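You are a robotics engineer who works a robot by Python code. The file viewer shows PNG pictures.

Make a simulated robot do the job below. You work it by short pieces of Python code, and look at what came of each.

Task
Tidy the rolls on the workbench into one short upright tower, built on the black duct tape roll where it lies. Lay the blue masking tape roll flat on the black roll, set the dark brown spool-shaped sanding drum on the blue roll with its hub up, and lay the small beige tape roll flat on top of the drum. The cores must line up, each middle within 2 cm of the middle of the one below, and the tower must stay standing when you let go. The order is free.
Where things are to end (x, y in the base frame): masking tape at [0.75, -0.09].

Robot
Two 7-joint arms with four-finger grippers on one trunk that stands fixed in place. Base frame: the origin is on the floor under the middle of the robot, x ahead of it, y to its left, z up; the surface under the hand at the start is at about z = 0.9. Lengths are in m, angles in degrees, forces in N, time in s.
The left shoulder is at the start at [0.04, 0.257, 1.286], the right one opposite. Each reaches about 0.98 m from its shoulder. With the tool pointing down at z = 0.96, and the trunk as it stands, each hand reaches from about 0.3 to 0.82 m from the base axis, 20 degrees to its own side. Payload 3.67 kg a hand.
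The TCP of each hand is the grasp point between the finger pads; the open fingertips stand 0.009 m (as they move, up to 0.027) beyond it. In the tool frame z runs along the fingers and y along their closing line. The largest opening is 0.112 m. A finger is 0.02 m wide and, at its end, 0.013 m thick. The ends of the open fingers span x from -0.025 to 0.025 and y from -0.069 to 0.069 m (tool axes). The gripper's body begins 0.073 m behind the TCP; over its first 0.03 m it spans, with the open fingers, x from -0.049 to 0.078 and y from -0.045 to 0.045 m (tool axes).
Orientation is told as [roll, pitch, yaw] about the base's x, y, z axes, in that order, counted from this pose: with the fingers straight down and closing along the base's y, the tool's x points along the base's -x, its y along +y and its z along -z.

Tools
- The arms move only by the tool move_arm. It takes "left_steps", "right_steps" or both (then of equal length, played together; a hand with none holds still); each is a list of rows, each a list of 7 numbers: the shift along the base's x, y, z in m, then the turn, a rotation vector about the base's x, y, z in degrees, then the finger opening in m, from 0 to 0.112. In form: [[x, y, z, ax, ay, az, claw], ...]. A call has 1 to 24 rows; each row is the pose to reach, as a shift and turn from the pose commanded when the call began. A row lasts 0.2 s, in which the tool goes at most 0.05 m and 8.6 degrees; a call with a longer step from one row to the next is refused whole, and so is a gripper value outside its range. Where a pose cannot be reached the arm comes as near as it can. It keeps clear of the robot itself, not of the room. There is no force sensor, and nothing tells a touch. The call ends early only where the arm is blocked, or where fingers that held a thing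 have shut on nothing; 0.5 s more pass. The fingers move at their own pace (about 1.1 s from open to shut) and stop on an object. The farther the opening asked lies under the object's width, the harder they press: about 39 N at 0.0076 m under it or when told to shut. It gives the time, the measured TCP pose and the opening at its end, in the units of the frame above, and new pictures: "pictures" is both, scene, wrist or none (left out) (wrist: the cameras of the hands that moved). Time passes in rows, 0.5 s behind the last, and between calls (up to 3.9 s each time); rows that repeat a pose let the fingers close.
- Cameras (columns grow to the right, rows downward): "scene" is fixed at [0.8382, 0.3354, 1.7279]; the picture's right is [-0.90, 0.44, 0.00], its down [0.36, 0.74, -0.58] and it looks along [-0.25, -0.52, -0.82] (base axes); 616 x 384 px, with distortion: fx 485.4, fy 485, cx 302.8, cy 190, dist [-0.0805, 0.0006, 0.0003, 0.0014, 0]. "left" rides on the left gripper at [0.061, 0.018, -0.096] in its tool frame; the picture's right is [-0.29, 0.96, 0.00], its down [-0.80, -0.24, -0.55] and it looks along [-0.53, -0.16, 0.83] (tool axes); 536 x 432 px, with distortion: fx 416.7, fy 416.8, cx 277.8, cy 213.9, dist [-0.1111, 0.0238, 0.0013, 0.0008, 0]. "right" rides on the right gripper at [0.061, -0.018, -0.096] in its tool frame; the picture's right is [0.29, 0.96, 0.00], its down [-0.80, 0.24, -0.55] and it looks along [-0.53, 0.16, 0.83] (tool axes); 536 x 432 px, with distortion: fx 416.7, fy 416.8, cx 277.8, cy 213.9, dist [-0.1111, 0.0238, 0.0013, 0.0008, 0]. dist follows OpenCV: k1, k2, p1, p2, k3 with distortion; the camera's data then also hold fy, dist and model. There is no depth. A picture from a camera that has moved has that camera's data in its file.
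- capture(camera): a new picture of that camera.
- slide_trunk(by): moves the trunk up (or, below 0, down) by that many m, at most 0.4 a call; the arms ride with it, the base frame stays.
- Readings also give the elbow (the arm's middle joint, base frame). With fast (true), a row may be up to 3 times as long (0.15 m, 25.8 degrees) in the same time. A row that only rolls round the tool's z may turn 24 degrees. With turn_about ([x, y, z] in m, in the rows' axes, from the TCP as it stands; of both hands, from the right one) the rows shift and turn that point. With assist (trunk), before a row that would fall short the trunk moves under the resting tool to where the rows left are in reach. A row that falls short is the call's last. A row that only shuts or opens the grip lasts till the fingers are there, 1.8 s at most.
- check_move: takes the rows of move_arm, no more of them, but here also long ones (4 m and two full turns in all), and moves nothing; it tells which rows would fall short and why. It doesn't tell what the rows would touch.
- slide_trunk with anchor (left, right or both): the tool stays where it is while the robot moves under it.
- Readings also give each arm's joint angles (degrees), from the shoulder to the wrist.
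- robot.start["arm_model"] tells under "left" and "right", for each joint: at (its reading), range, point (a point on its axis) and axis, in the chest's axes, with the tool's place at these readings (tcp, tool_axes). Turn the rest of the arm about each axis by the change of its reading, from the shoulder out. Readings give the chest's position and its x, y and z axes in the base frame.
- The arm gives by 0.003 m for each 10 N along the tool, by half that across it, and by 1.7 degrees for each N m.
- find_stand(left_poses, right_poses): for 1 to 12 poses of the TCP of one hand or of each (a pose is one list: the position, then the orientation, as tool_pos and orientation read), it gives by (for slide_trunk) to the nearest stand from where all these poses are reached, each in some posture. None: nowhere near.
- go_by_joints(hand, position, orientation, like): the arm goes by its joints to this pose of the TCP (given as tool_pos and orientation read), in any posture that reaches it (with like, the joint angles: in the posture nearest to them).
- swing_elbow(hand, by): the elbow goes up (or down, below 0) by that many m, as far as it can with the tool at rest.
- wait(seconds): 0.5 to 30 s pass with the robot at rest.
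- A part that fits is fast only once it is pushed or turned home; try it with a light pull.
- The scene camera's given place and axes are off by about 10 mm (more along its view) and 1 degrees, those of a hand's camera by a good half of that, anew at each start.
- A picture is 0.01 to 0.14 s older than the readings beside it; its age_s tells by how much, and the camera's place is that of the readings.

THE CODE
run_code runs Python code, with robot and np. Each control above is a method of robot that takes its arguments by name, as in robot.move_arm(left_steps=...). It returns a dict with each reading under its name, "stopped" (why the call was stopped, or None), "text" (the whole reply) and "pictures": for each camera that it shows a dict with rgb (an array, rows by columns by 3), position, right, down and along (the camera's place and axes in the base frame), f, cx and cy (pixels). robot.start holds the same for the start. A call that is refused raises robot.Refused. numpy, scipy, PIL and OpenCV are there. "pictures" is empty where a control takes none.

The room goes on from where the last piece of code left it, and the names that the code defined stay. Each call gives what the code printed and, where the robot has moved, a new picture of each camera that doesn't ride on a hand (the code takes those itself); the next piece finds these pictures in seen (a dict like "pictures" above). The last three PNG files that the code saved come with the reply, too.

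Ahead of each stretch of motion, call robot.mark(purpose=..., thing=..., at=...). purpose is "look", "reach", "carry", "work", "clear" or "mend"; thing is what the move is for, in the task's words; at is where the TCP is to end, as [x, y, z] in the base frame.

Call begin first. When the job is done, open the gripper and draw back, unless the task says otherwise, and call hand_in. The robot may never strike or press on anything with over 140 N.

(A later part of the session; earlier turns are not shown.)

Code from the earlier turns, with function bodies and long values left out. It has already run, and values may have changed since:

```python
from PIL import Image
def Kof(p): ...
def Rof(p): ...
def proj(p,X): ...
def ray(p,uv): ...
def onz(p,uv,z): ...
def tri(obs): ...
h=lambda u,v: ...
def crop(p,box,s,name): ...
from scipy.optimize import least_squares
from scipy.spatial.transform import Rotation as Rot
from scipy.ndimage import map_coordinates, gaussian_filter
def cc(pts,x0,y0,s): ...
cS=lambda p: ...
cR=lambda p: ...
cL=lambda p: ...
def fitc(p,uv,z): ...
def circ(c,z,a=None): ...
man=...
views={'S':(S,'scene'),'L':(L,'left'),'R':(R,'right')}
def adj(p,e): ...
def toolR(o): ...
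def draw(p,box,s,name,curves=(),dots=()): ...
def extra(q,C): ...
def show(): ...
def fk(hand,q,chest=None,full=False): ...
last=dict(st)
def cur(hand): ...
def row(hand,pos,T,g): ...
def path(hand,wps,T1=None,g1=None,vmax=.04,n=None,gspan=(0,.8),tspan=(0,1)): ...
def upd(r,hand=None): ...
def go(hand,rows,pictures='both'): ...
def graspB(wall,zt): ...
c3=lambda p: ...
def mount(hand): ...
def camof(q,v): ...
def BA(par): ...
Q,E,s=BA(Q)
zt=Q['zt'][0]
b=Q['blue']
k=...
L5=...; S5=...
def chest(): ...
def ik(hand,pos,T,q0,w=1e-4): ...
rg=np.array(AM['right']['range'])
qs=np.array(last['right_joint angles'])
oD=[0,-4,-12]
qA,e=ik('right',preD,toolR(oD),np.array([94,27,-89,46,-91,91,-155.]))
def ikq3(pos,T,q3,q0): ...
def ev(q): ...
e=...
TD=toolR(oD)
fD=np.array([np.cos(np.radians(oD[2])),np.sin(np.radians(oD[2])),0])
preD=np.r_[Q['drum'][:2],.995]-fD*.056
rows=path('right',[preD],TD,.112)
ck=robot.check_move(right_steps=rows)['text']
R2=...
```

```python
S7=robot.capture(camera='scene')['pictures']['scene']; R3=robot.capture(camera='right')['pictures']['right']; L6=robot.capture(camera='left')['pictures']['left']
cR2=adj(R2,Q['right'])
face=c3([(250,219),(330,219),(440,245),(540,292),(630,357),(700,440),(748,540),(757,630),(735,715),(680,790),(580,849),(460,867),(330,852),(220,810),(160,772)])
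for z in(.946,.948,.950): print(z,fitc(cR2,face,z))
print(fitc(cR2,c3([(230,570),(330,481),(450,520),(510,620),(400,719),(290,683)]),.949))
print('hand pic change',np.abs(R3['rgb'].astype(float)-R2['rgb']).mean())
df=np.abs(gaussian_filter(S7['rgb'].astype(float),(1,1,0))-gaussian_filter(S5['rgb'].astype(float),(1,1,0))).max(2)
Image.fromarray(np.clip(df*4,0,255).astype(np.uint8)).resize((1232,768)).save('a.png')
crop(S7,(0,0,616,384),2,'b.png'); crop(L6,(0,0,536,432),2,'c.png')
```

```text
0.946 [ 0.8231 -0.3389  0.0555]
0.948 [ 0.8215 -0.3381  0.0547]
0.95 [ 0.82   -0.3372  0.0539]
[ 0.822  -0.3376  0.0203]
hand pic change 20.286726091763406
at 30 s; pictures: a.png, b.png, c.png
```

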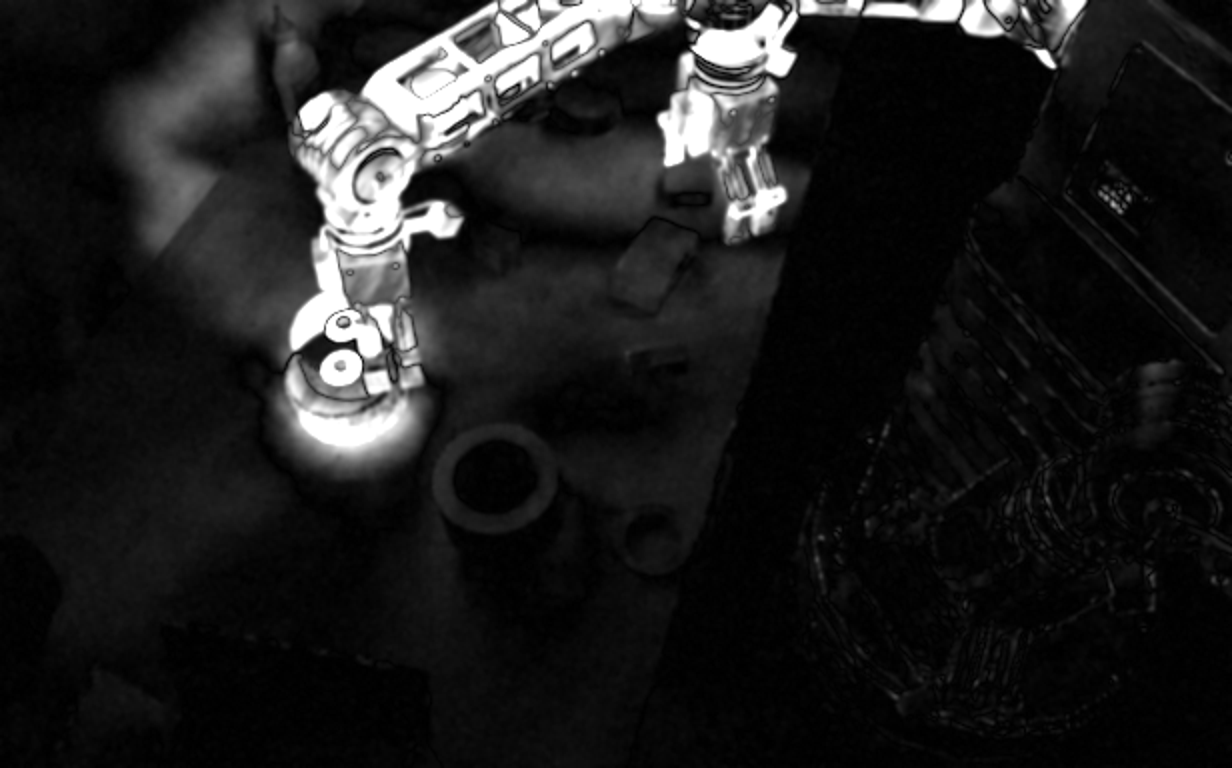

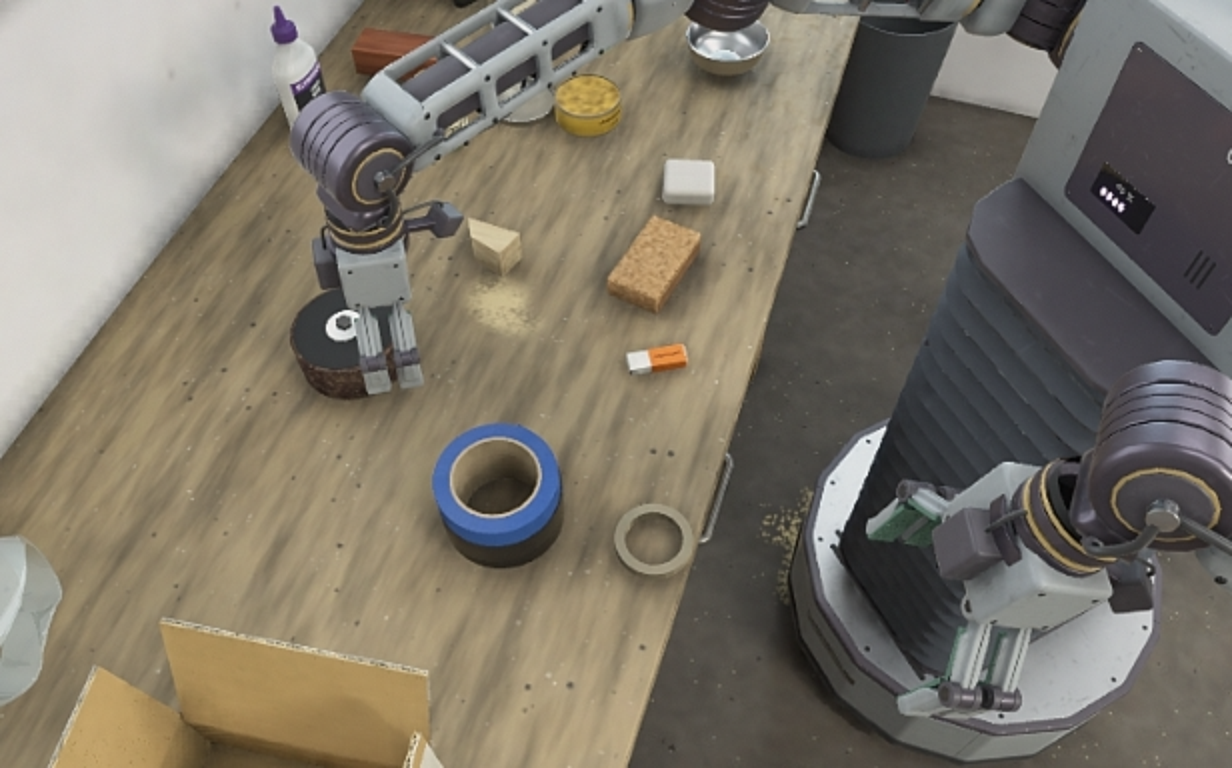

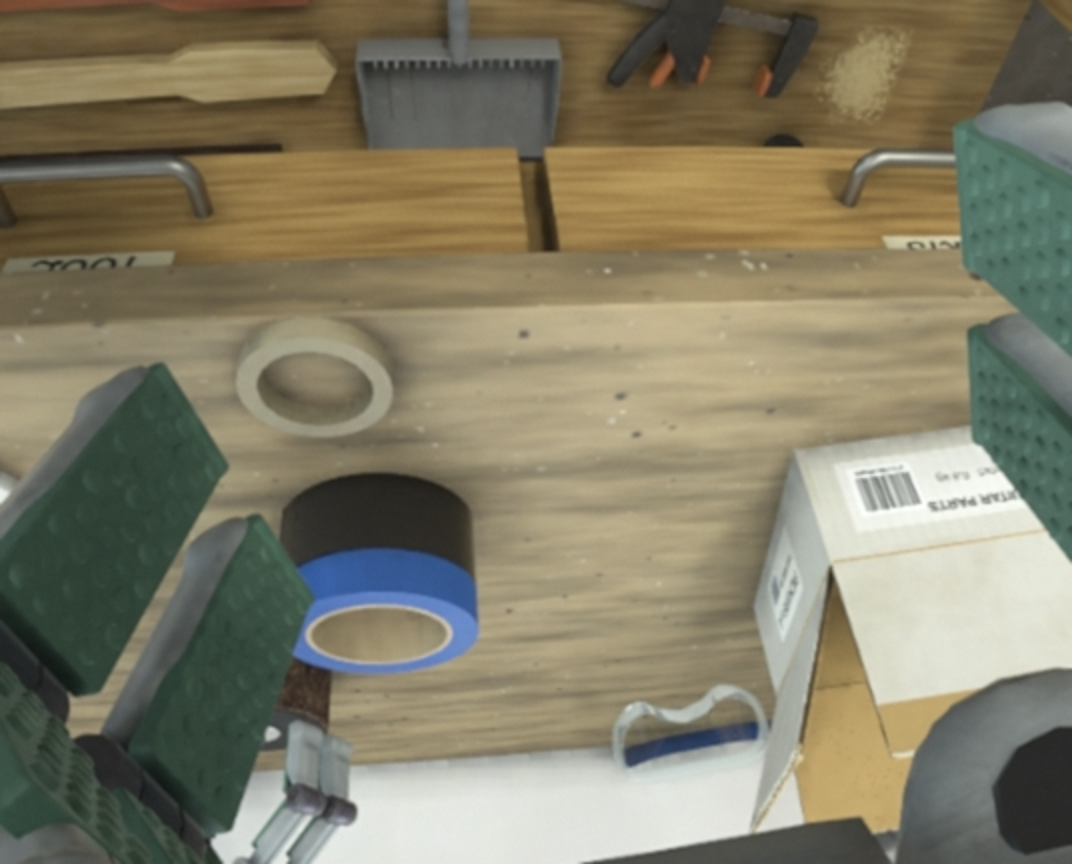

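```python
def edges(p,c,z,angs,w=4,sign=0,chan=None,thr=3):
    g=p['rgb'].astype(float); g=g.mean(2) if chan is None else g@np.array(chan,float)
    U=proj(p,circ(c,z,angs)); U2=proj(p,circ(c,z,angs+.01)); Uo=proj(p,circ([c[0],c[1],c[2]+.001],z,angs)); out=[]
    for u,u2,uo in zip(U,U2,Uo):
        t=(u2-u)/np.linalg.norm(u2-u); n=np.array([t[1],-t[0]]); n*=np.sign(n@(uo-u)); ss=np.arange(-w,w+.01,.2)
        if not(w<u[0]<g.shape[1]-w-1 and w<u[1]<g.shape[0]-w-1): continue
        pr=np.mean([map_coordinates(g,(u+t*j+ss[:,None]*n)[:,::-1].T,order=1) for j in(-1,0,1)],0)
        dd=np.gradient(gaussian_filter(pr,3),.2); dd=np.abs(dd) if sign==0 else dd*sign; i=dd.argmax()
        if dd[i]>thr and 1<i<len(ss)-2: out.append(u+ss[i]*n)
    return np.array(out)
views['R3']=(R3,'right'); views['S7']=(S7,'scene'); views['L6']=(L6,'left')
cR3=adj(R3,Q['right']); c0=fitc(cR3,face,.948)
ang=np.radians(np.arange(-15,165,6.))
fe=edges(cR3,c0,.948,ang,w=3,sign=1,chan=[1,0,-1],thr=1); print(len(fe),fitc(cR3,fe,.948))
sil=c3([(200,155),(260,113),(340,86),(430,78),(520,92),(600,128),(680,190),(750,275),(790,360),(801,440),(797,530),(790,620),(770,705),(730,770),(660,822),(560,861),(460,873),(340,860),(240,824),(170,782)])
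def rads(p,uv,c,z0,z1):
    zs=np.linspace(z0,z1,30); D=np.array([np.linalg.norm(onz(p,uv,z)[:,:2]-c[:2],axis=1) for z in zs]); i=D.argmin(0)
    X=np.array([onz(p,u,zs[j])[0] for u,j in zip(uv,i)])
    return np.c_[D.min(0),zs[i],np.degrees(np.arctan2(X[:,1]-c[1],X[:,0]-c[0]))]
for v in 'SR': man.pop((v,'drum','top'),None); man.pop((v,'drum','hub'),None)
man[('R','drum','face')]=cc([(97,720),(520,479),(1120,870),(700,1120),(250,545),(900,580)],110,290,12)
man[('S','drum','face')]=cc([(100,520),(590,125),(955,400),(470,815),(800,720),(210,745)],138,156,16)
for z in(.946,.948,.95):
    print(z,'old',fitc(camof(Q,'R'),man[('R','drum','face')],z),fitc(camof(Q,'S'),man[('S','drum','face')],z),'new',fitc(cR3,fe,z))
print(rads(cR3,sil,fitc(cR3,fe,.948),.899,.947))
c0=fitc(cR3,fe,.948)
draw(cR3,(30,0,300,310),4,'a.png',curves=[circ(c0,.948),circ([c0[0],c0[1],.0575],.898),circ([c0[0],c0[1],.0575],.946)])
draw(adj(S7,Q['scene']),(135,135,220,210),12,'b.png',curves=[circ(c0,.948),circ([c0[0],c0[1],.0575],.898),circ([c0[0],c0[1],.0205],.949)])
```

```text
30 [ 0.8215 -0.3382  0.0548]
0.946 old [ 0.8423 -0.2869  0.0536] [ 0.8405 -0.2866  0.0536] new [ 0.823  -0.3391  0.0556]
0.948 old [ 0.8395 -0.2867  0.0533] [ 0.8405 -0.285   0.0535] new [ 0.8215 -0.3382  0.0548]
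0.95 old [ 0.8367 -0.2866  0.0529] [ 0.8405 -0.2834  0.0533] new [ 0.82   -0.3373  0.054 ]
[[   0.0579    0.9089 -148.5558]
 [   0.0583    0.899  -155.0826]
 [   0.0583    0.899  -168.5205]
 [   0.0588    0.899   178.0043]
 [   0.0592    0.899   165.1386]
 [   0.059     0.899   153.05  ]
 [   0.0585    0.899   138.7883]
 [   0.0585    0.899   122.2861]
 [   0.0589    0.899   107.0202]
 [   0.0588    0.899    92.6271]
 [   0.0593    0.9205   88.4911]
 [   0.0593    0.9437   88.1392]
 [   0.059     0.947    75.0786]
 [   0.0589    0.947    60.6873]
 [   0.0576    0.947    44.3181]
 [   0.057     0.947    24.1761]
 [   0.057     0.947     6.0214]
 [   0.0575    0.947   -14.6016]
 [   0.0572    0.947   -31.9394]
 [   0.0565    0.947   -45.1465]]
at 30 s; pictures: a.png, b.png
```

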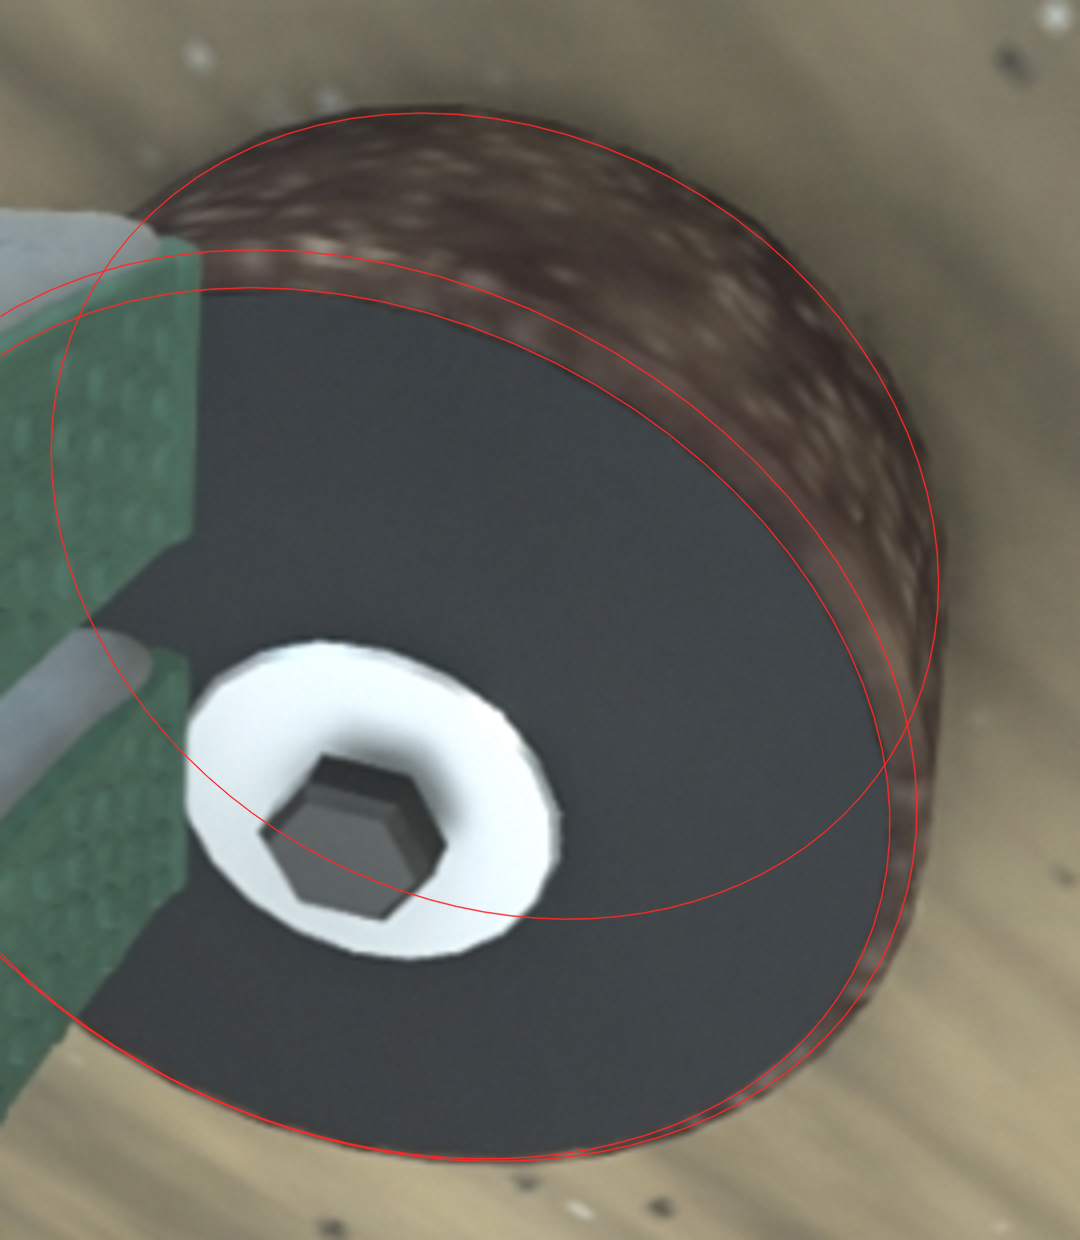

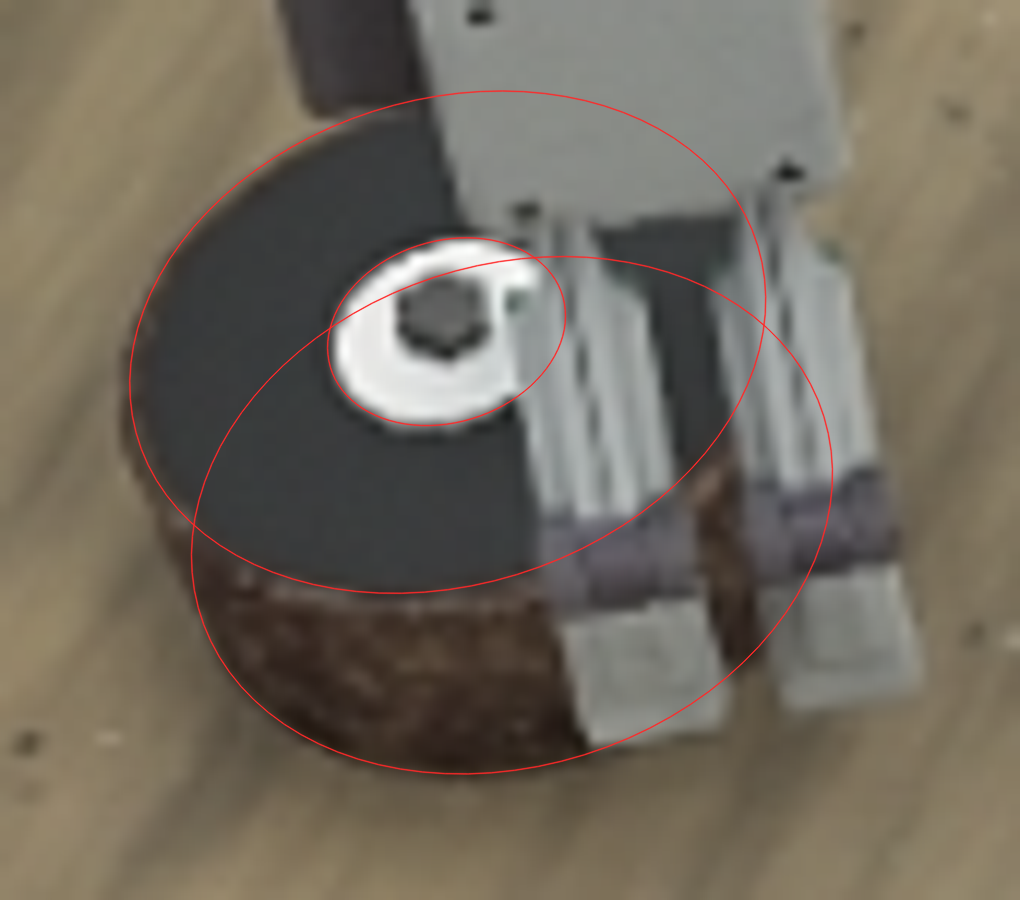

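```python
def handcam(hand,p):
    t,T=cur(hand); m=adj(mount(hand),Q[hand])
    return dict(p,position=t+T@m['position'],right=T@m['right'],down=T@m['down'],along=T@m['along'])
from scipy.optimize import brentq
def locate(cam,uv,rad,z0):
    z=brentq(lambda z:fitc(cam,uv,z)[2]-rad,z0-.02,z0+.02); return fitc(cam,uv,z),z
hc=handcam('right',R3); cD,zD=locate(hc,fe,.0536,.95); print(cD,zD,hc['position']-cR3['position'])
oD=[0,0,-15]; TD=toolR(oD); fD=np.array([np.cos(np.radians(oD[2])),np.sin(np.radians(oD[2])),0])
at=lambda d,z:np.r_[cD[:2],z]-fD*(.025+d)
gD=at(.019,.922); print(gD)
rows=path('right',[at(.028,.982),at(.027,.955),at(.025,.928),gD],TD,.112,vmax=.022,tspan=(0,.5))
ck=robot.check_move(right_steps=rows+[row('right',at(.015,.922),TD,.112)])['text']; print(len(rows),ck)
if 'every row' in ck:
    robot.mark(purpose='reach',thing='dark brown sanding drum',at=[float(x) for x in gD])
    r=go('right',rows); R4=r['pictures']['right']; hc=handcam('right',R4)
    draw(hc,(0,0,536,432),3,'a.png',curves=[circ(cD,zD),circ([cD[0],cD[1],.02],zD+.001)])
```

```text
[ 0.8192 -0.3363  0.0536] 0.9513808188277049 [-0.      0.0003  0.0004]
[ 0.7767 -0.3249  0.922 ]
9 every row is in reach
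stopped: None
clock: 32.4
right_tool_pos: [0.7772, -0.3241, 0.9205]
right_orientation: [-0.3, 0.4, -15.0]
right_grip_width: 0.1122
right_joint angles: [96.3, 22.3, -114.6, 35.0, -68.4, 82.5, -155.1]
right_elbow: [0.3752, -0.3642, 1.1881]
right joints allow a turn about the tool's z of: [330.0, -10.0]
trunk travel left (down, up): [-0.287, 0.227]
chest position: [0.0072, 0.0005, 1.165]
at 32 s; pictures: scene, a.png
```

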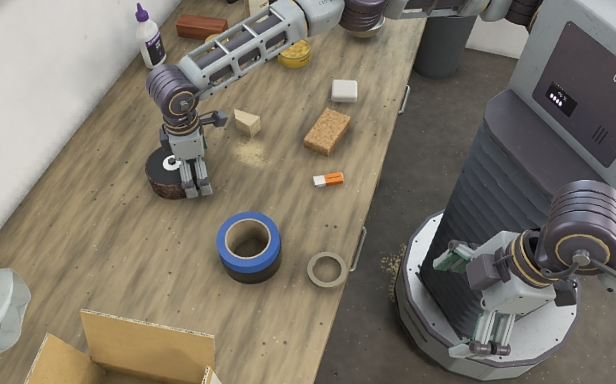

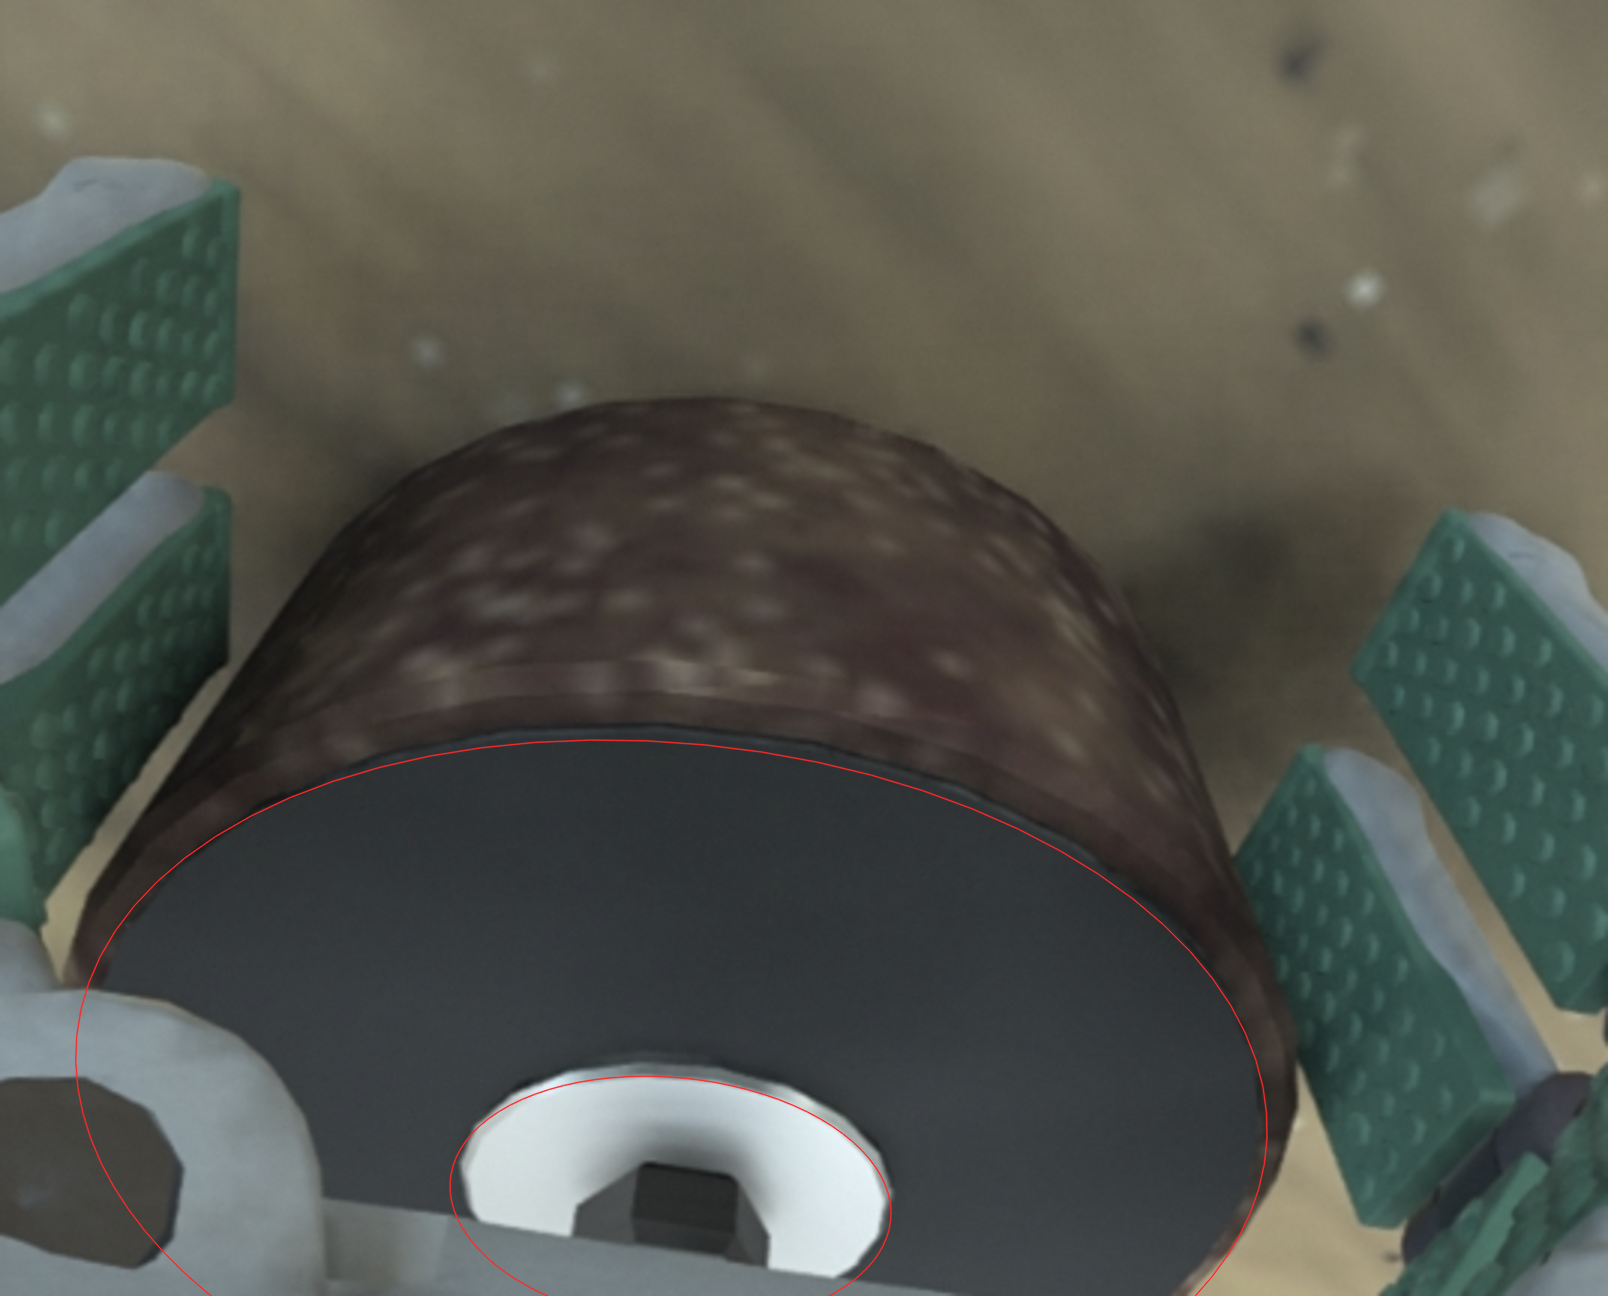

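```python
sil4=c3([(110,868),(200,728),(270,625),(1130,610),(1200,780),(1260,935)])
bot4=c3([(420,467),(540,417),(690,397),(830,413),(935,448),(1035,507)])
f4=c3([(108,970),(150,905),(280,800),(450,742),(620,724),(800,744),(950,788),(1110,868),(1220,985),(1262,1100),(1250,1200),(1200,1270)])
t,T=cur('right')
for z in(.948,.949,.950,.951):
    c=fitc(hc,f4,z); print(z,c,fitc(handcam('right',R4),f4,z)[2],fitc(cR3,fe,z),(np.r_[c[:2],z]-t)@T,rads(hc,sil4,c,.905,.945)[:,0],rads(hc,bot4,c,.8995,.92)[:,0])
```

```text
0.948 [ 0.8217 -0.336   0.0545] 0.05445538477720124 [ 0.8215 -0.3382  0.0548] [-0.0459 -0.0002 -0.0278] [0.0583 0.0586 0.0587 0.0593 0.0579 0.0582] [0.0592 0.0592 0.0593 0.0592 0.0591 0.059 ]
0.949 [ 0.8201 -0.3358  0.0537] 0.05366554091461227 [ 0.8208 -0.3377  0.0544] [-0.0443 -0.0004 -0.0288] [0.0575 0.0578 0.0579 0.0581 0.0571 0.0573] [0.058  0.0578 0.0577 0.0577 0.0577 0.0576]
0.95 [ 0.8186 -0.3357  0.0529] 0.05287569099728766 [ 0.82   -0.3373  0.054 ] [-0.0428 -0.0006 -0.0298] [0.0567 0.0569 0.057  0.057  0.0562 0.0565] [0.0567 0.0564 0.0562 0.0561 0.0562 0.0563]
0.951 [ 0.817  -0.3355  0.0521] 0.05208583468382521 [ 0.8193 -0.3368  0.0536] [-0.0412 -0.0008 -0.0308] [0.056  0.0561 0.0562 0.0559 0.0554 0.0556] [0.0555 0.055  0.0546 0.0546 0.0547 0.0549]
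at 32 s; pictures: none, as the robot has not moved
```

```python
dv=fD*.004+TD[:,1]*-.0004
r=go('right',[[*map(float,dv),0,0,0,.112],[*map(float,dv),0,0,0,.103]]); R5=r['pictures']['right']; hc=handcam('right',R5)
draw(hc,(0,0,536,432),3,'a.png',curves=[circ([.8201,-.3358,.0537],.949)])
```

```text
stopped: None
clock: 33.2
right_tool_pos: [0.7816, -0.3256, 0.9229]
right_orientation: [-0.2, 0.3, -15.1]
right_grip_width: 0.1095
right_joint angles: [95.6, 20.7, -114.3, 31.5, -68.2, 83.2, -156.6]
right_elbow: [0.3775, -0.3543, 1.1847]
right joints allow a turn about the tool's z of: [330.0, -10.0]
trunk travel left (down, up): [-0.287, 0.227]
chest position: [0.0067, 0.0006, 1.1651]
at 33 s; pictures: scene, a.png
```

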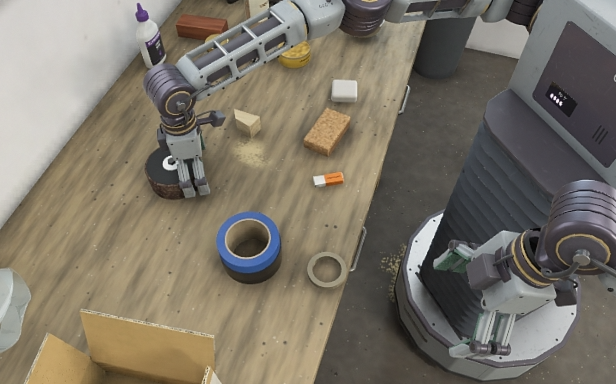

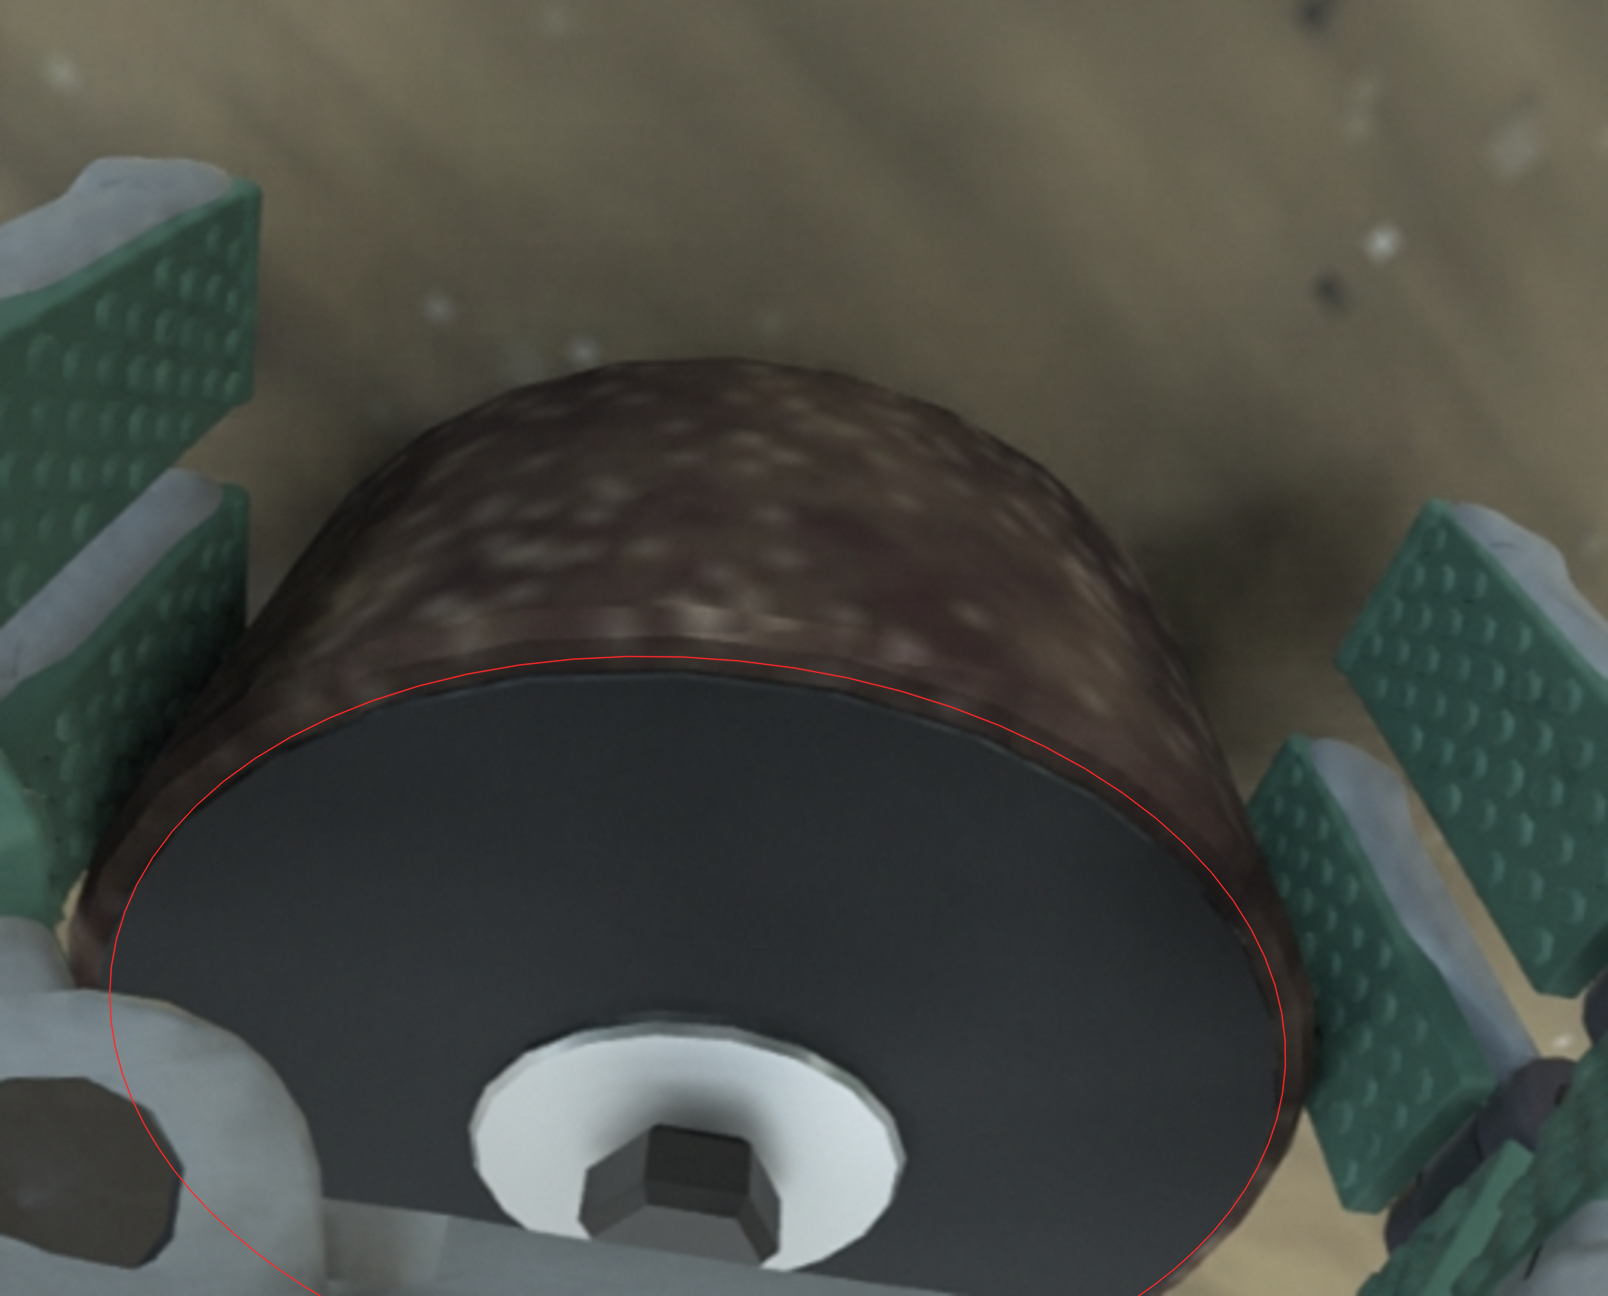

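```python
def hubc(p):
    g=p['rgb'].astype(float).mean(2)[320:432,140:320]; m=g>(g.max()*.75); m[78:]=False
    v,u=np.nonzero(m); return np.array([u.mean()+140,v.mean()+320,v.min()+320,m.sum()])
R5b=robot.capture(camera='right')['pictures']['right']; print(hubc(R5),hubc(R5b))
# blue roll's place now
cS7=adj(S7,Q['scene']); zB=zt+k[2]+b[2]
e1=edges(cS7,[k[0],k[1],b[3]],zB,np.radians(np.arange(200,360,8.)),w=3,sign=-1,chan=[-1,0,1]); e2=edges(cS7,[k[0],k[1],.0415],zB,np.radians(np.arange(0,360,8.)),w=3,sign=1,chan=[-1,0,1])
print(fitc(cS7,e1,zB),fitc(cS7,e2,zB),k)
cBl=fitc(cS7,e2,zB)
gDr=np.array([.7813,-.3255,.9218]); offD=np.array([.8201,-.3360,0])-np.r_[gDr[:2],0]
plD=np.r_[(cBl[:2]+k[:2])/2,gDr[2]+k[2]+b[2]]-offD; print(offD,plD)
robot.mark(purpose='carry',thing='dark brown sanding drum',at=[float(x) for x in plD])
r=go('right',[[0,0,.004,0,0,0,.103],[-.001,0,.012,0,0,0,.103],[-.002,0,.02,0,0,0,.103]]); R6=r['pictures']['right']; print(hubc(R6))
draw(R6,(0,0,536,432),2,'a.png'); crop(r['pictures']['scene'],(130,110,240,215),8,'b.png')
```

```text
[ 224.213   371.0623  345.     4047.    ] [ 224.2448  371.0804  345.     4028.    ]
[ 0.7518 -0.0915  0.0564] [ 0.7518 -0.0916  0.0414] [ 0.7505 -0.0925  0.0479  0.0575  0.0399]
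[ 0.0388 -0.0105  0.    ] [ 0.7124 -0.0816  0.9945]
stopped: stopped in row 3 (right hand): the held thing left the tool; the commanded pose is now the measured one
clock: 34.2
right_tool_pos: [0.779, -0.327, 0.9418]
right_orientation: [-0.3, 0.1, -15.2]
right_grip_width: 0.1026
right_joint angles: [97.7, 22.4, -114.3, 34.8, -68.7, 83.9, -155.1]
right_elbow: [0.3724, -0.3635, 1.196]
right joints allow a turn about the tool's z of: [330.0, -10.0]
trunk travel left (down, up): [-0.286, 0.227]
chest position: [0.0068, 0.0005, 1.165]
stopped in row 3 (right hand): the held thing left the tool; the commanded pose is now the measured one
[ 231.2088  346.1805  320.     3674.    ]
at 34 s; pictures: scene, a.png, b.png
```

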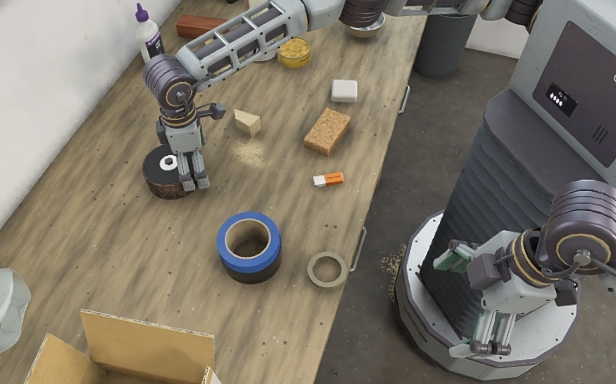

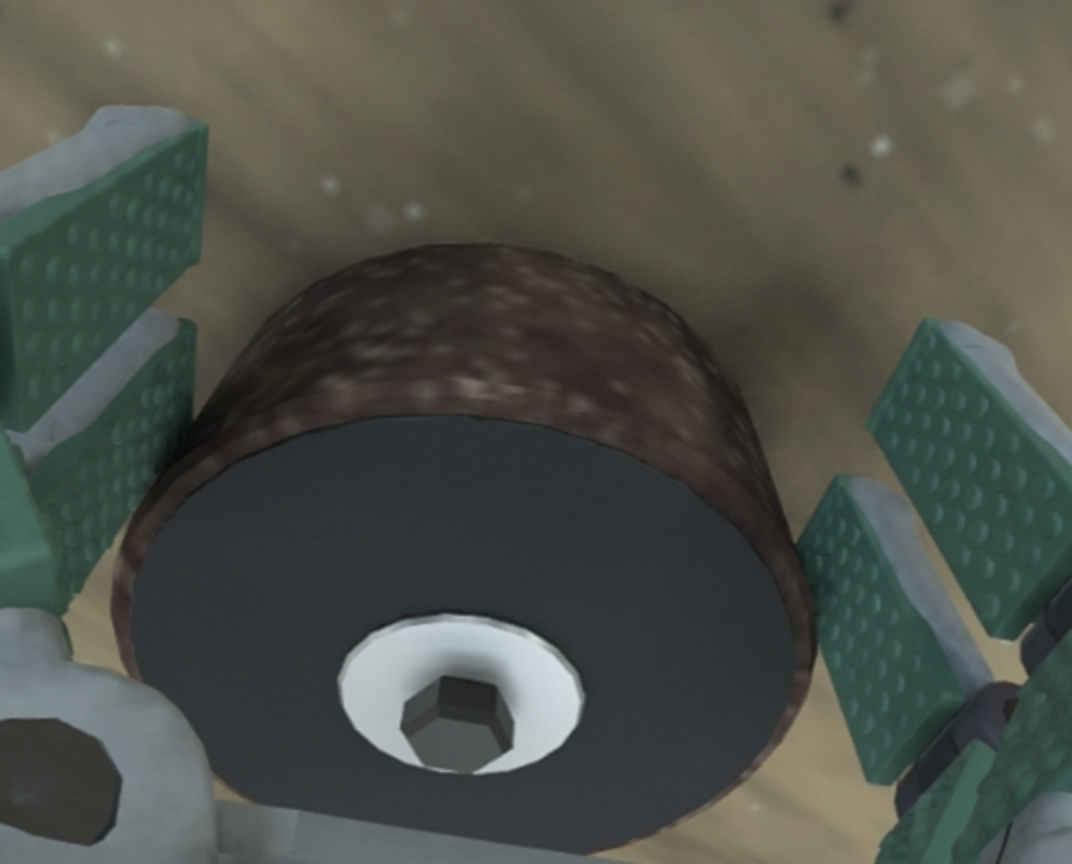

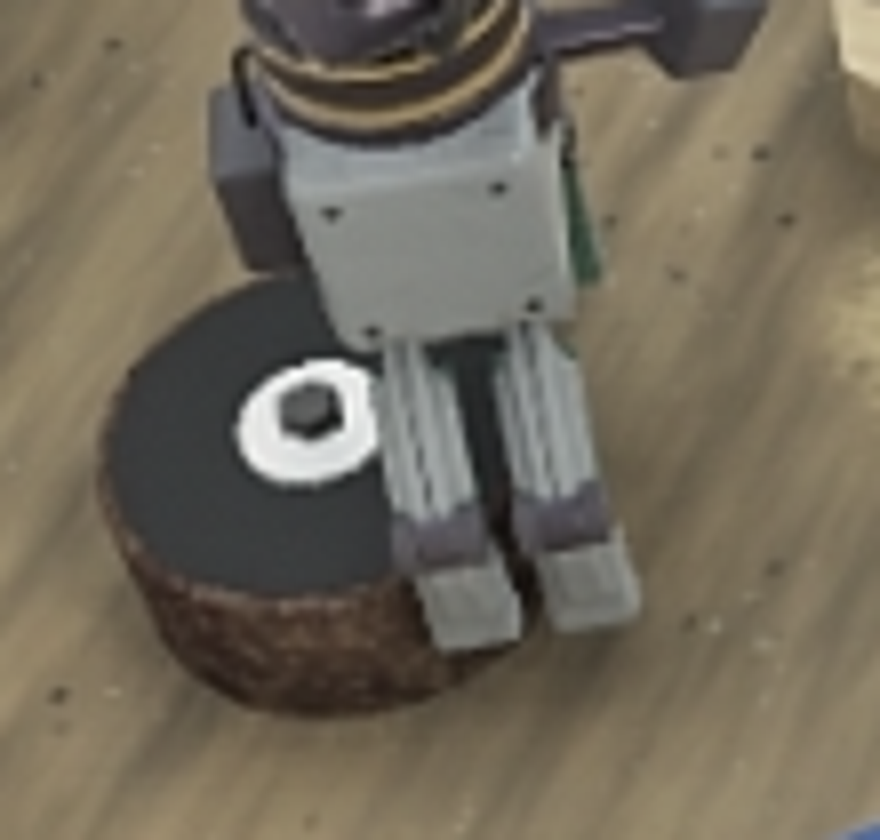

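```python
R7=robot.capture(camera='right')['pictures']['right']; hc=handcam('right',R7)
c2=lambda p:cc(p,0,0,2)
f7=c2([(132,620),(165,520),(270,445),(430,415),(580,438),(700,497),(775,590),(790,660),(760,750),(680,820)])
c7=fitc(hc,f7,.949); fe7=edges(hc,c7,.949,np.radians(np.arange(20,270,5.)),w=3,sign=1,chan=[1,0,-1],thr=1)
print(c7,locate(hc,fe7,.0537,.949))
def cropb(p,box,s,name,gain=2.):
    a=(255*(p['rgb']/255.)**(1/gain)).astype(np.uint8); crop(dict(rgb=a),box,s,name)
cropb(R7,(160,295,300,400),10,'a.png',1.6); cropb(R3,(70,150,180,250),10,'b.png',1.6); cropb(R5,(145,325,315,432),8,'c.png',1.6)
```

```text
[ 0.8271 -0.3402  0.0539] (array([ 0.8263, -0.3399,  0.0537]), 0.949615013058004)
at 34 s; pictures: a.png, b.png, c.png
```

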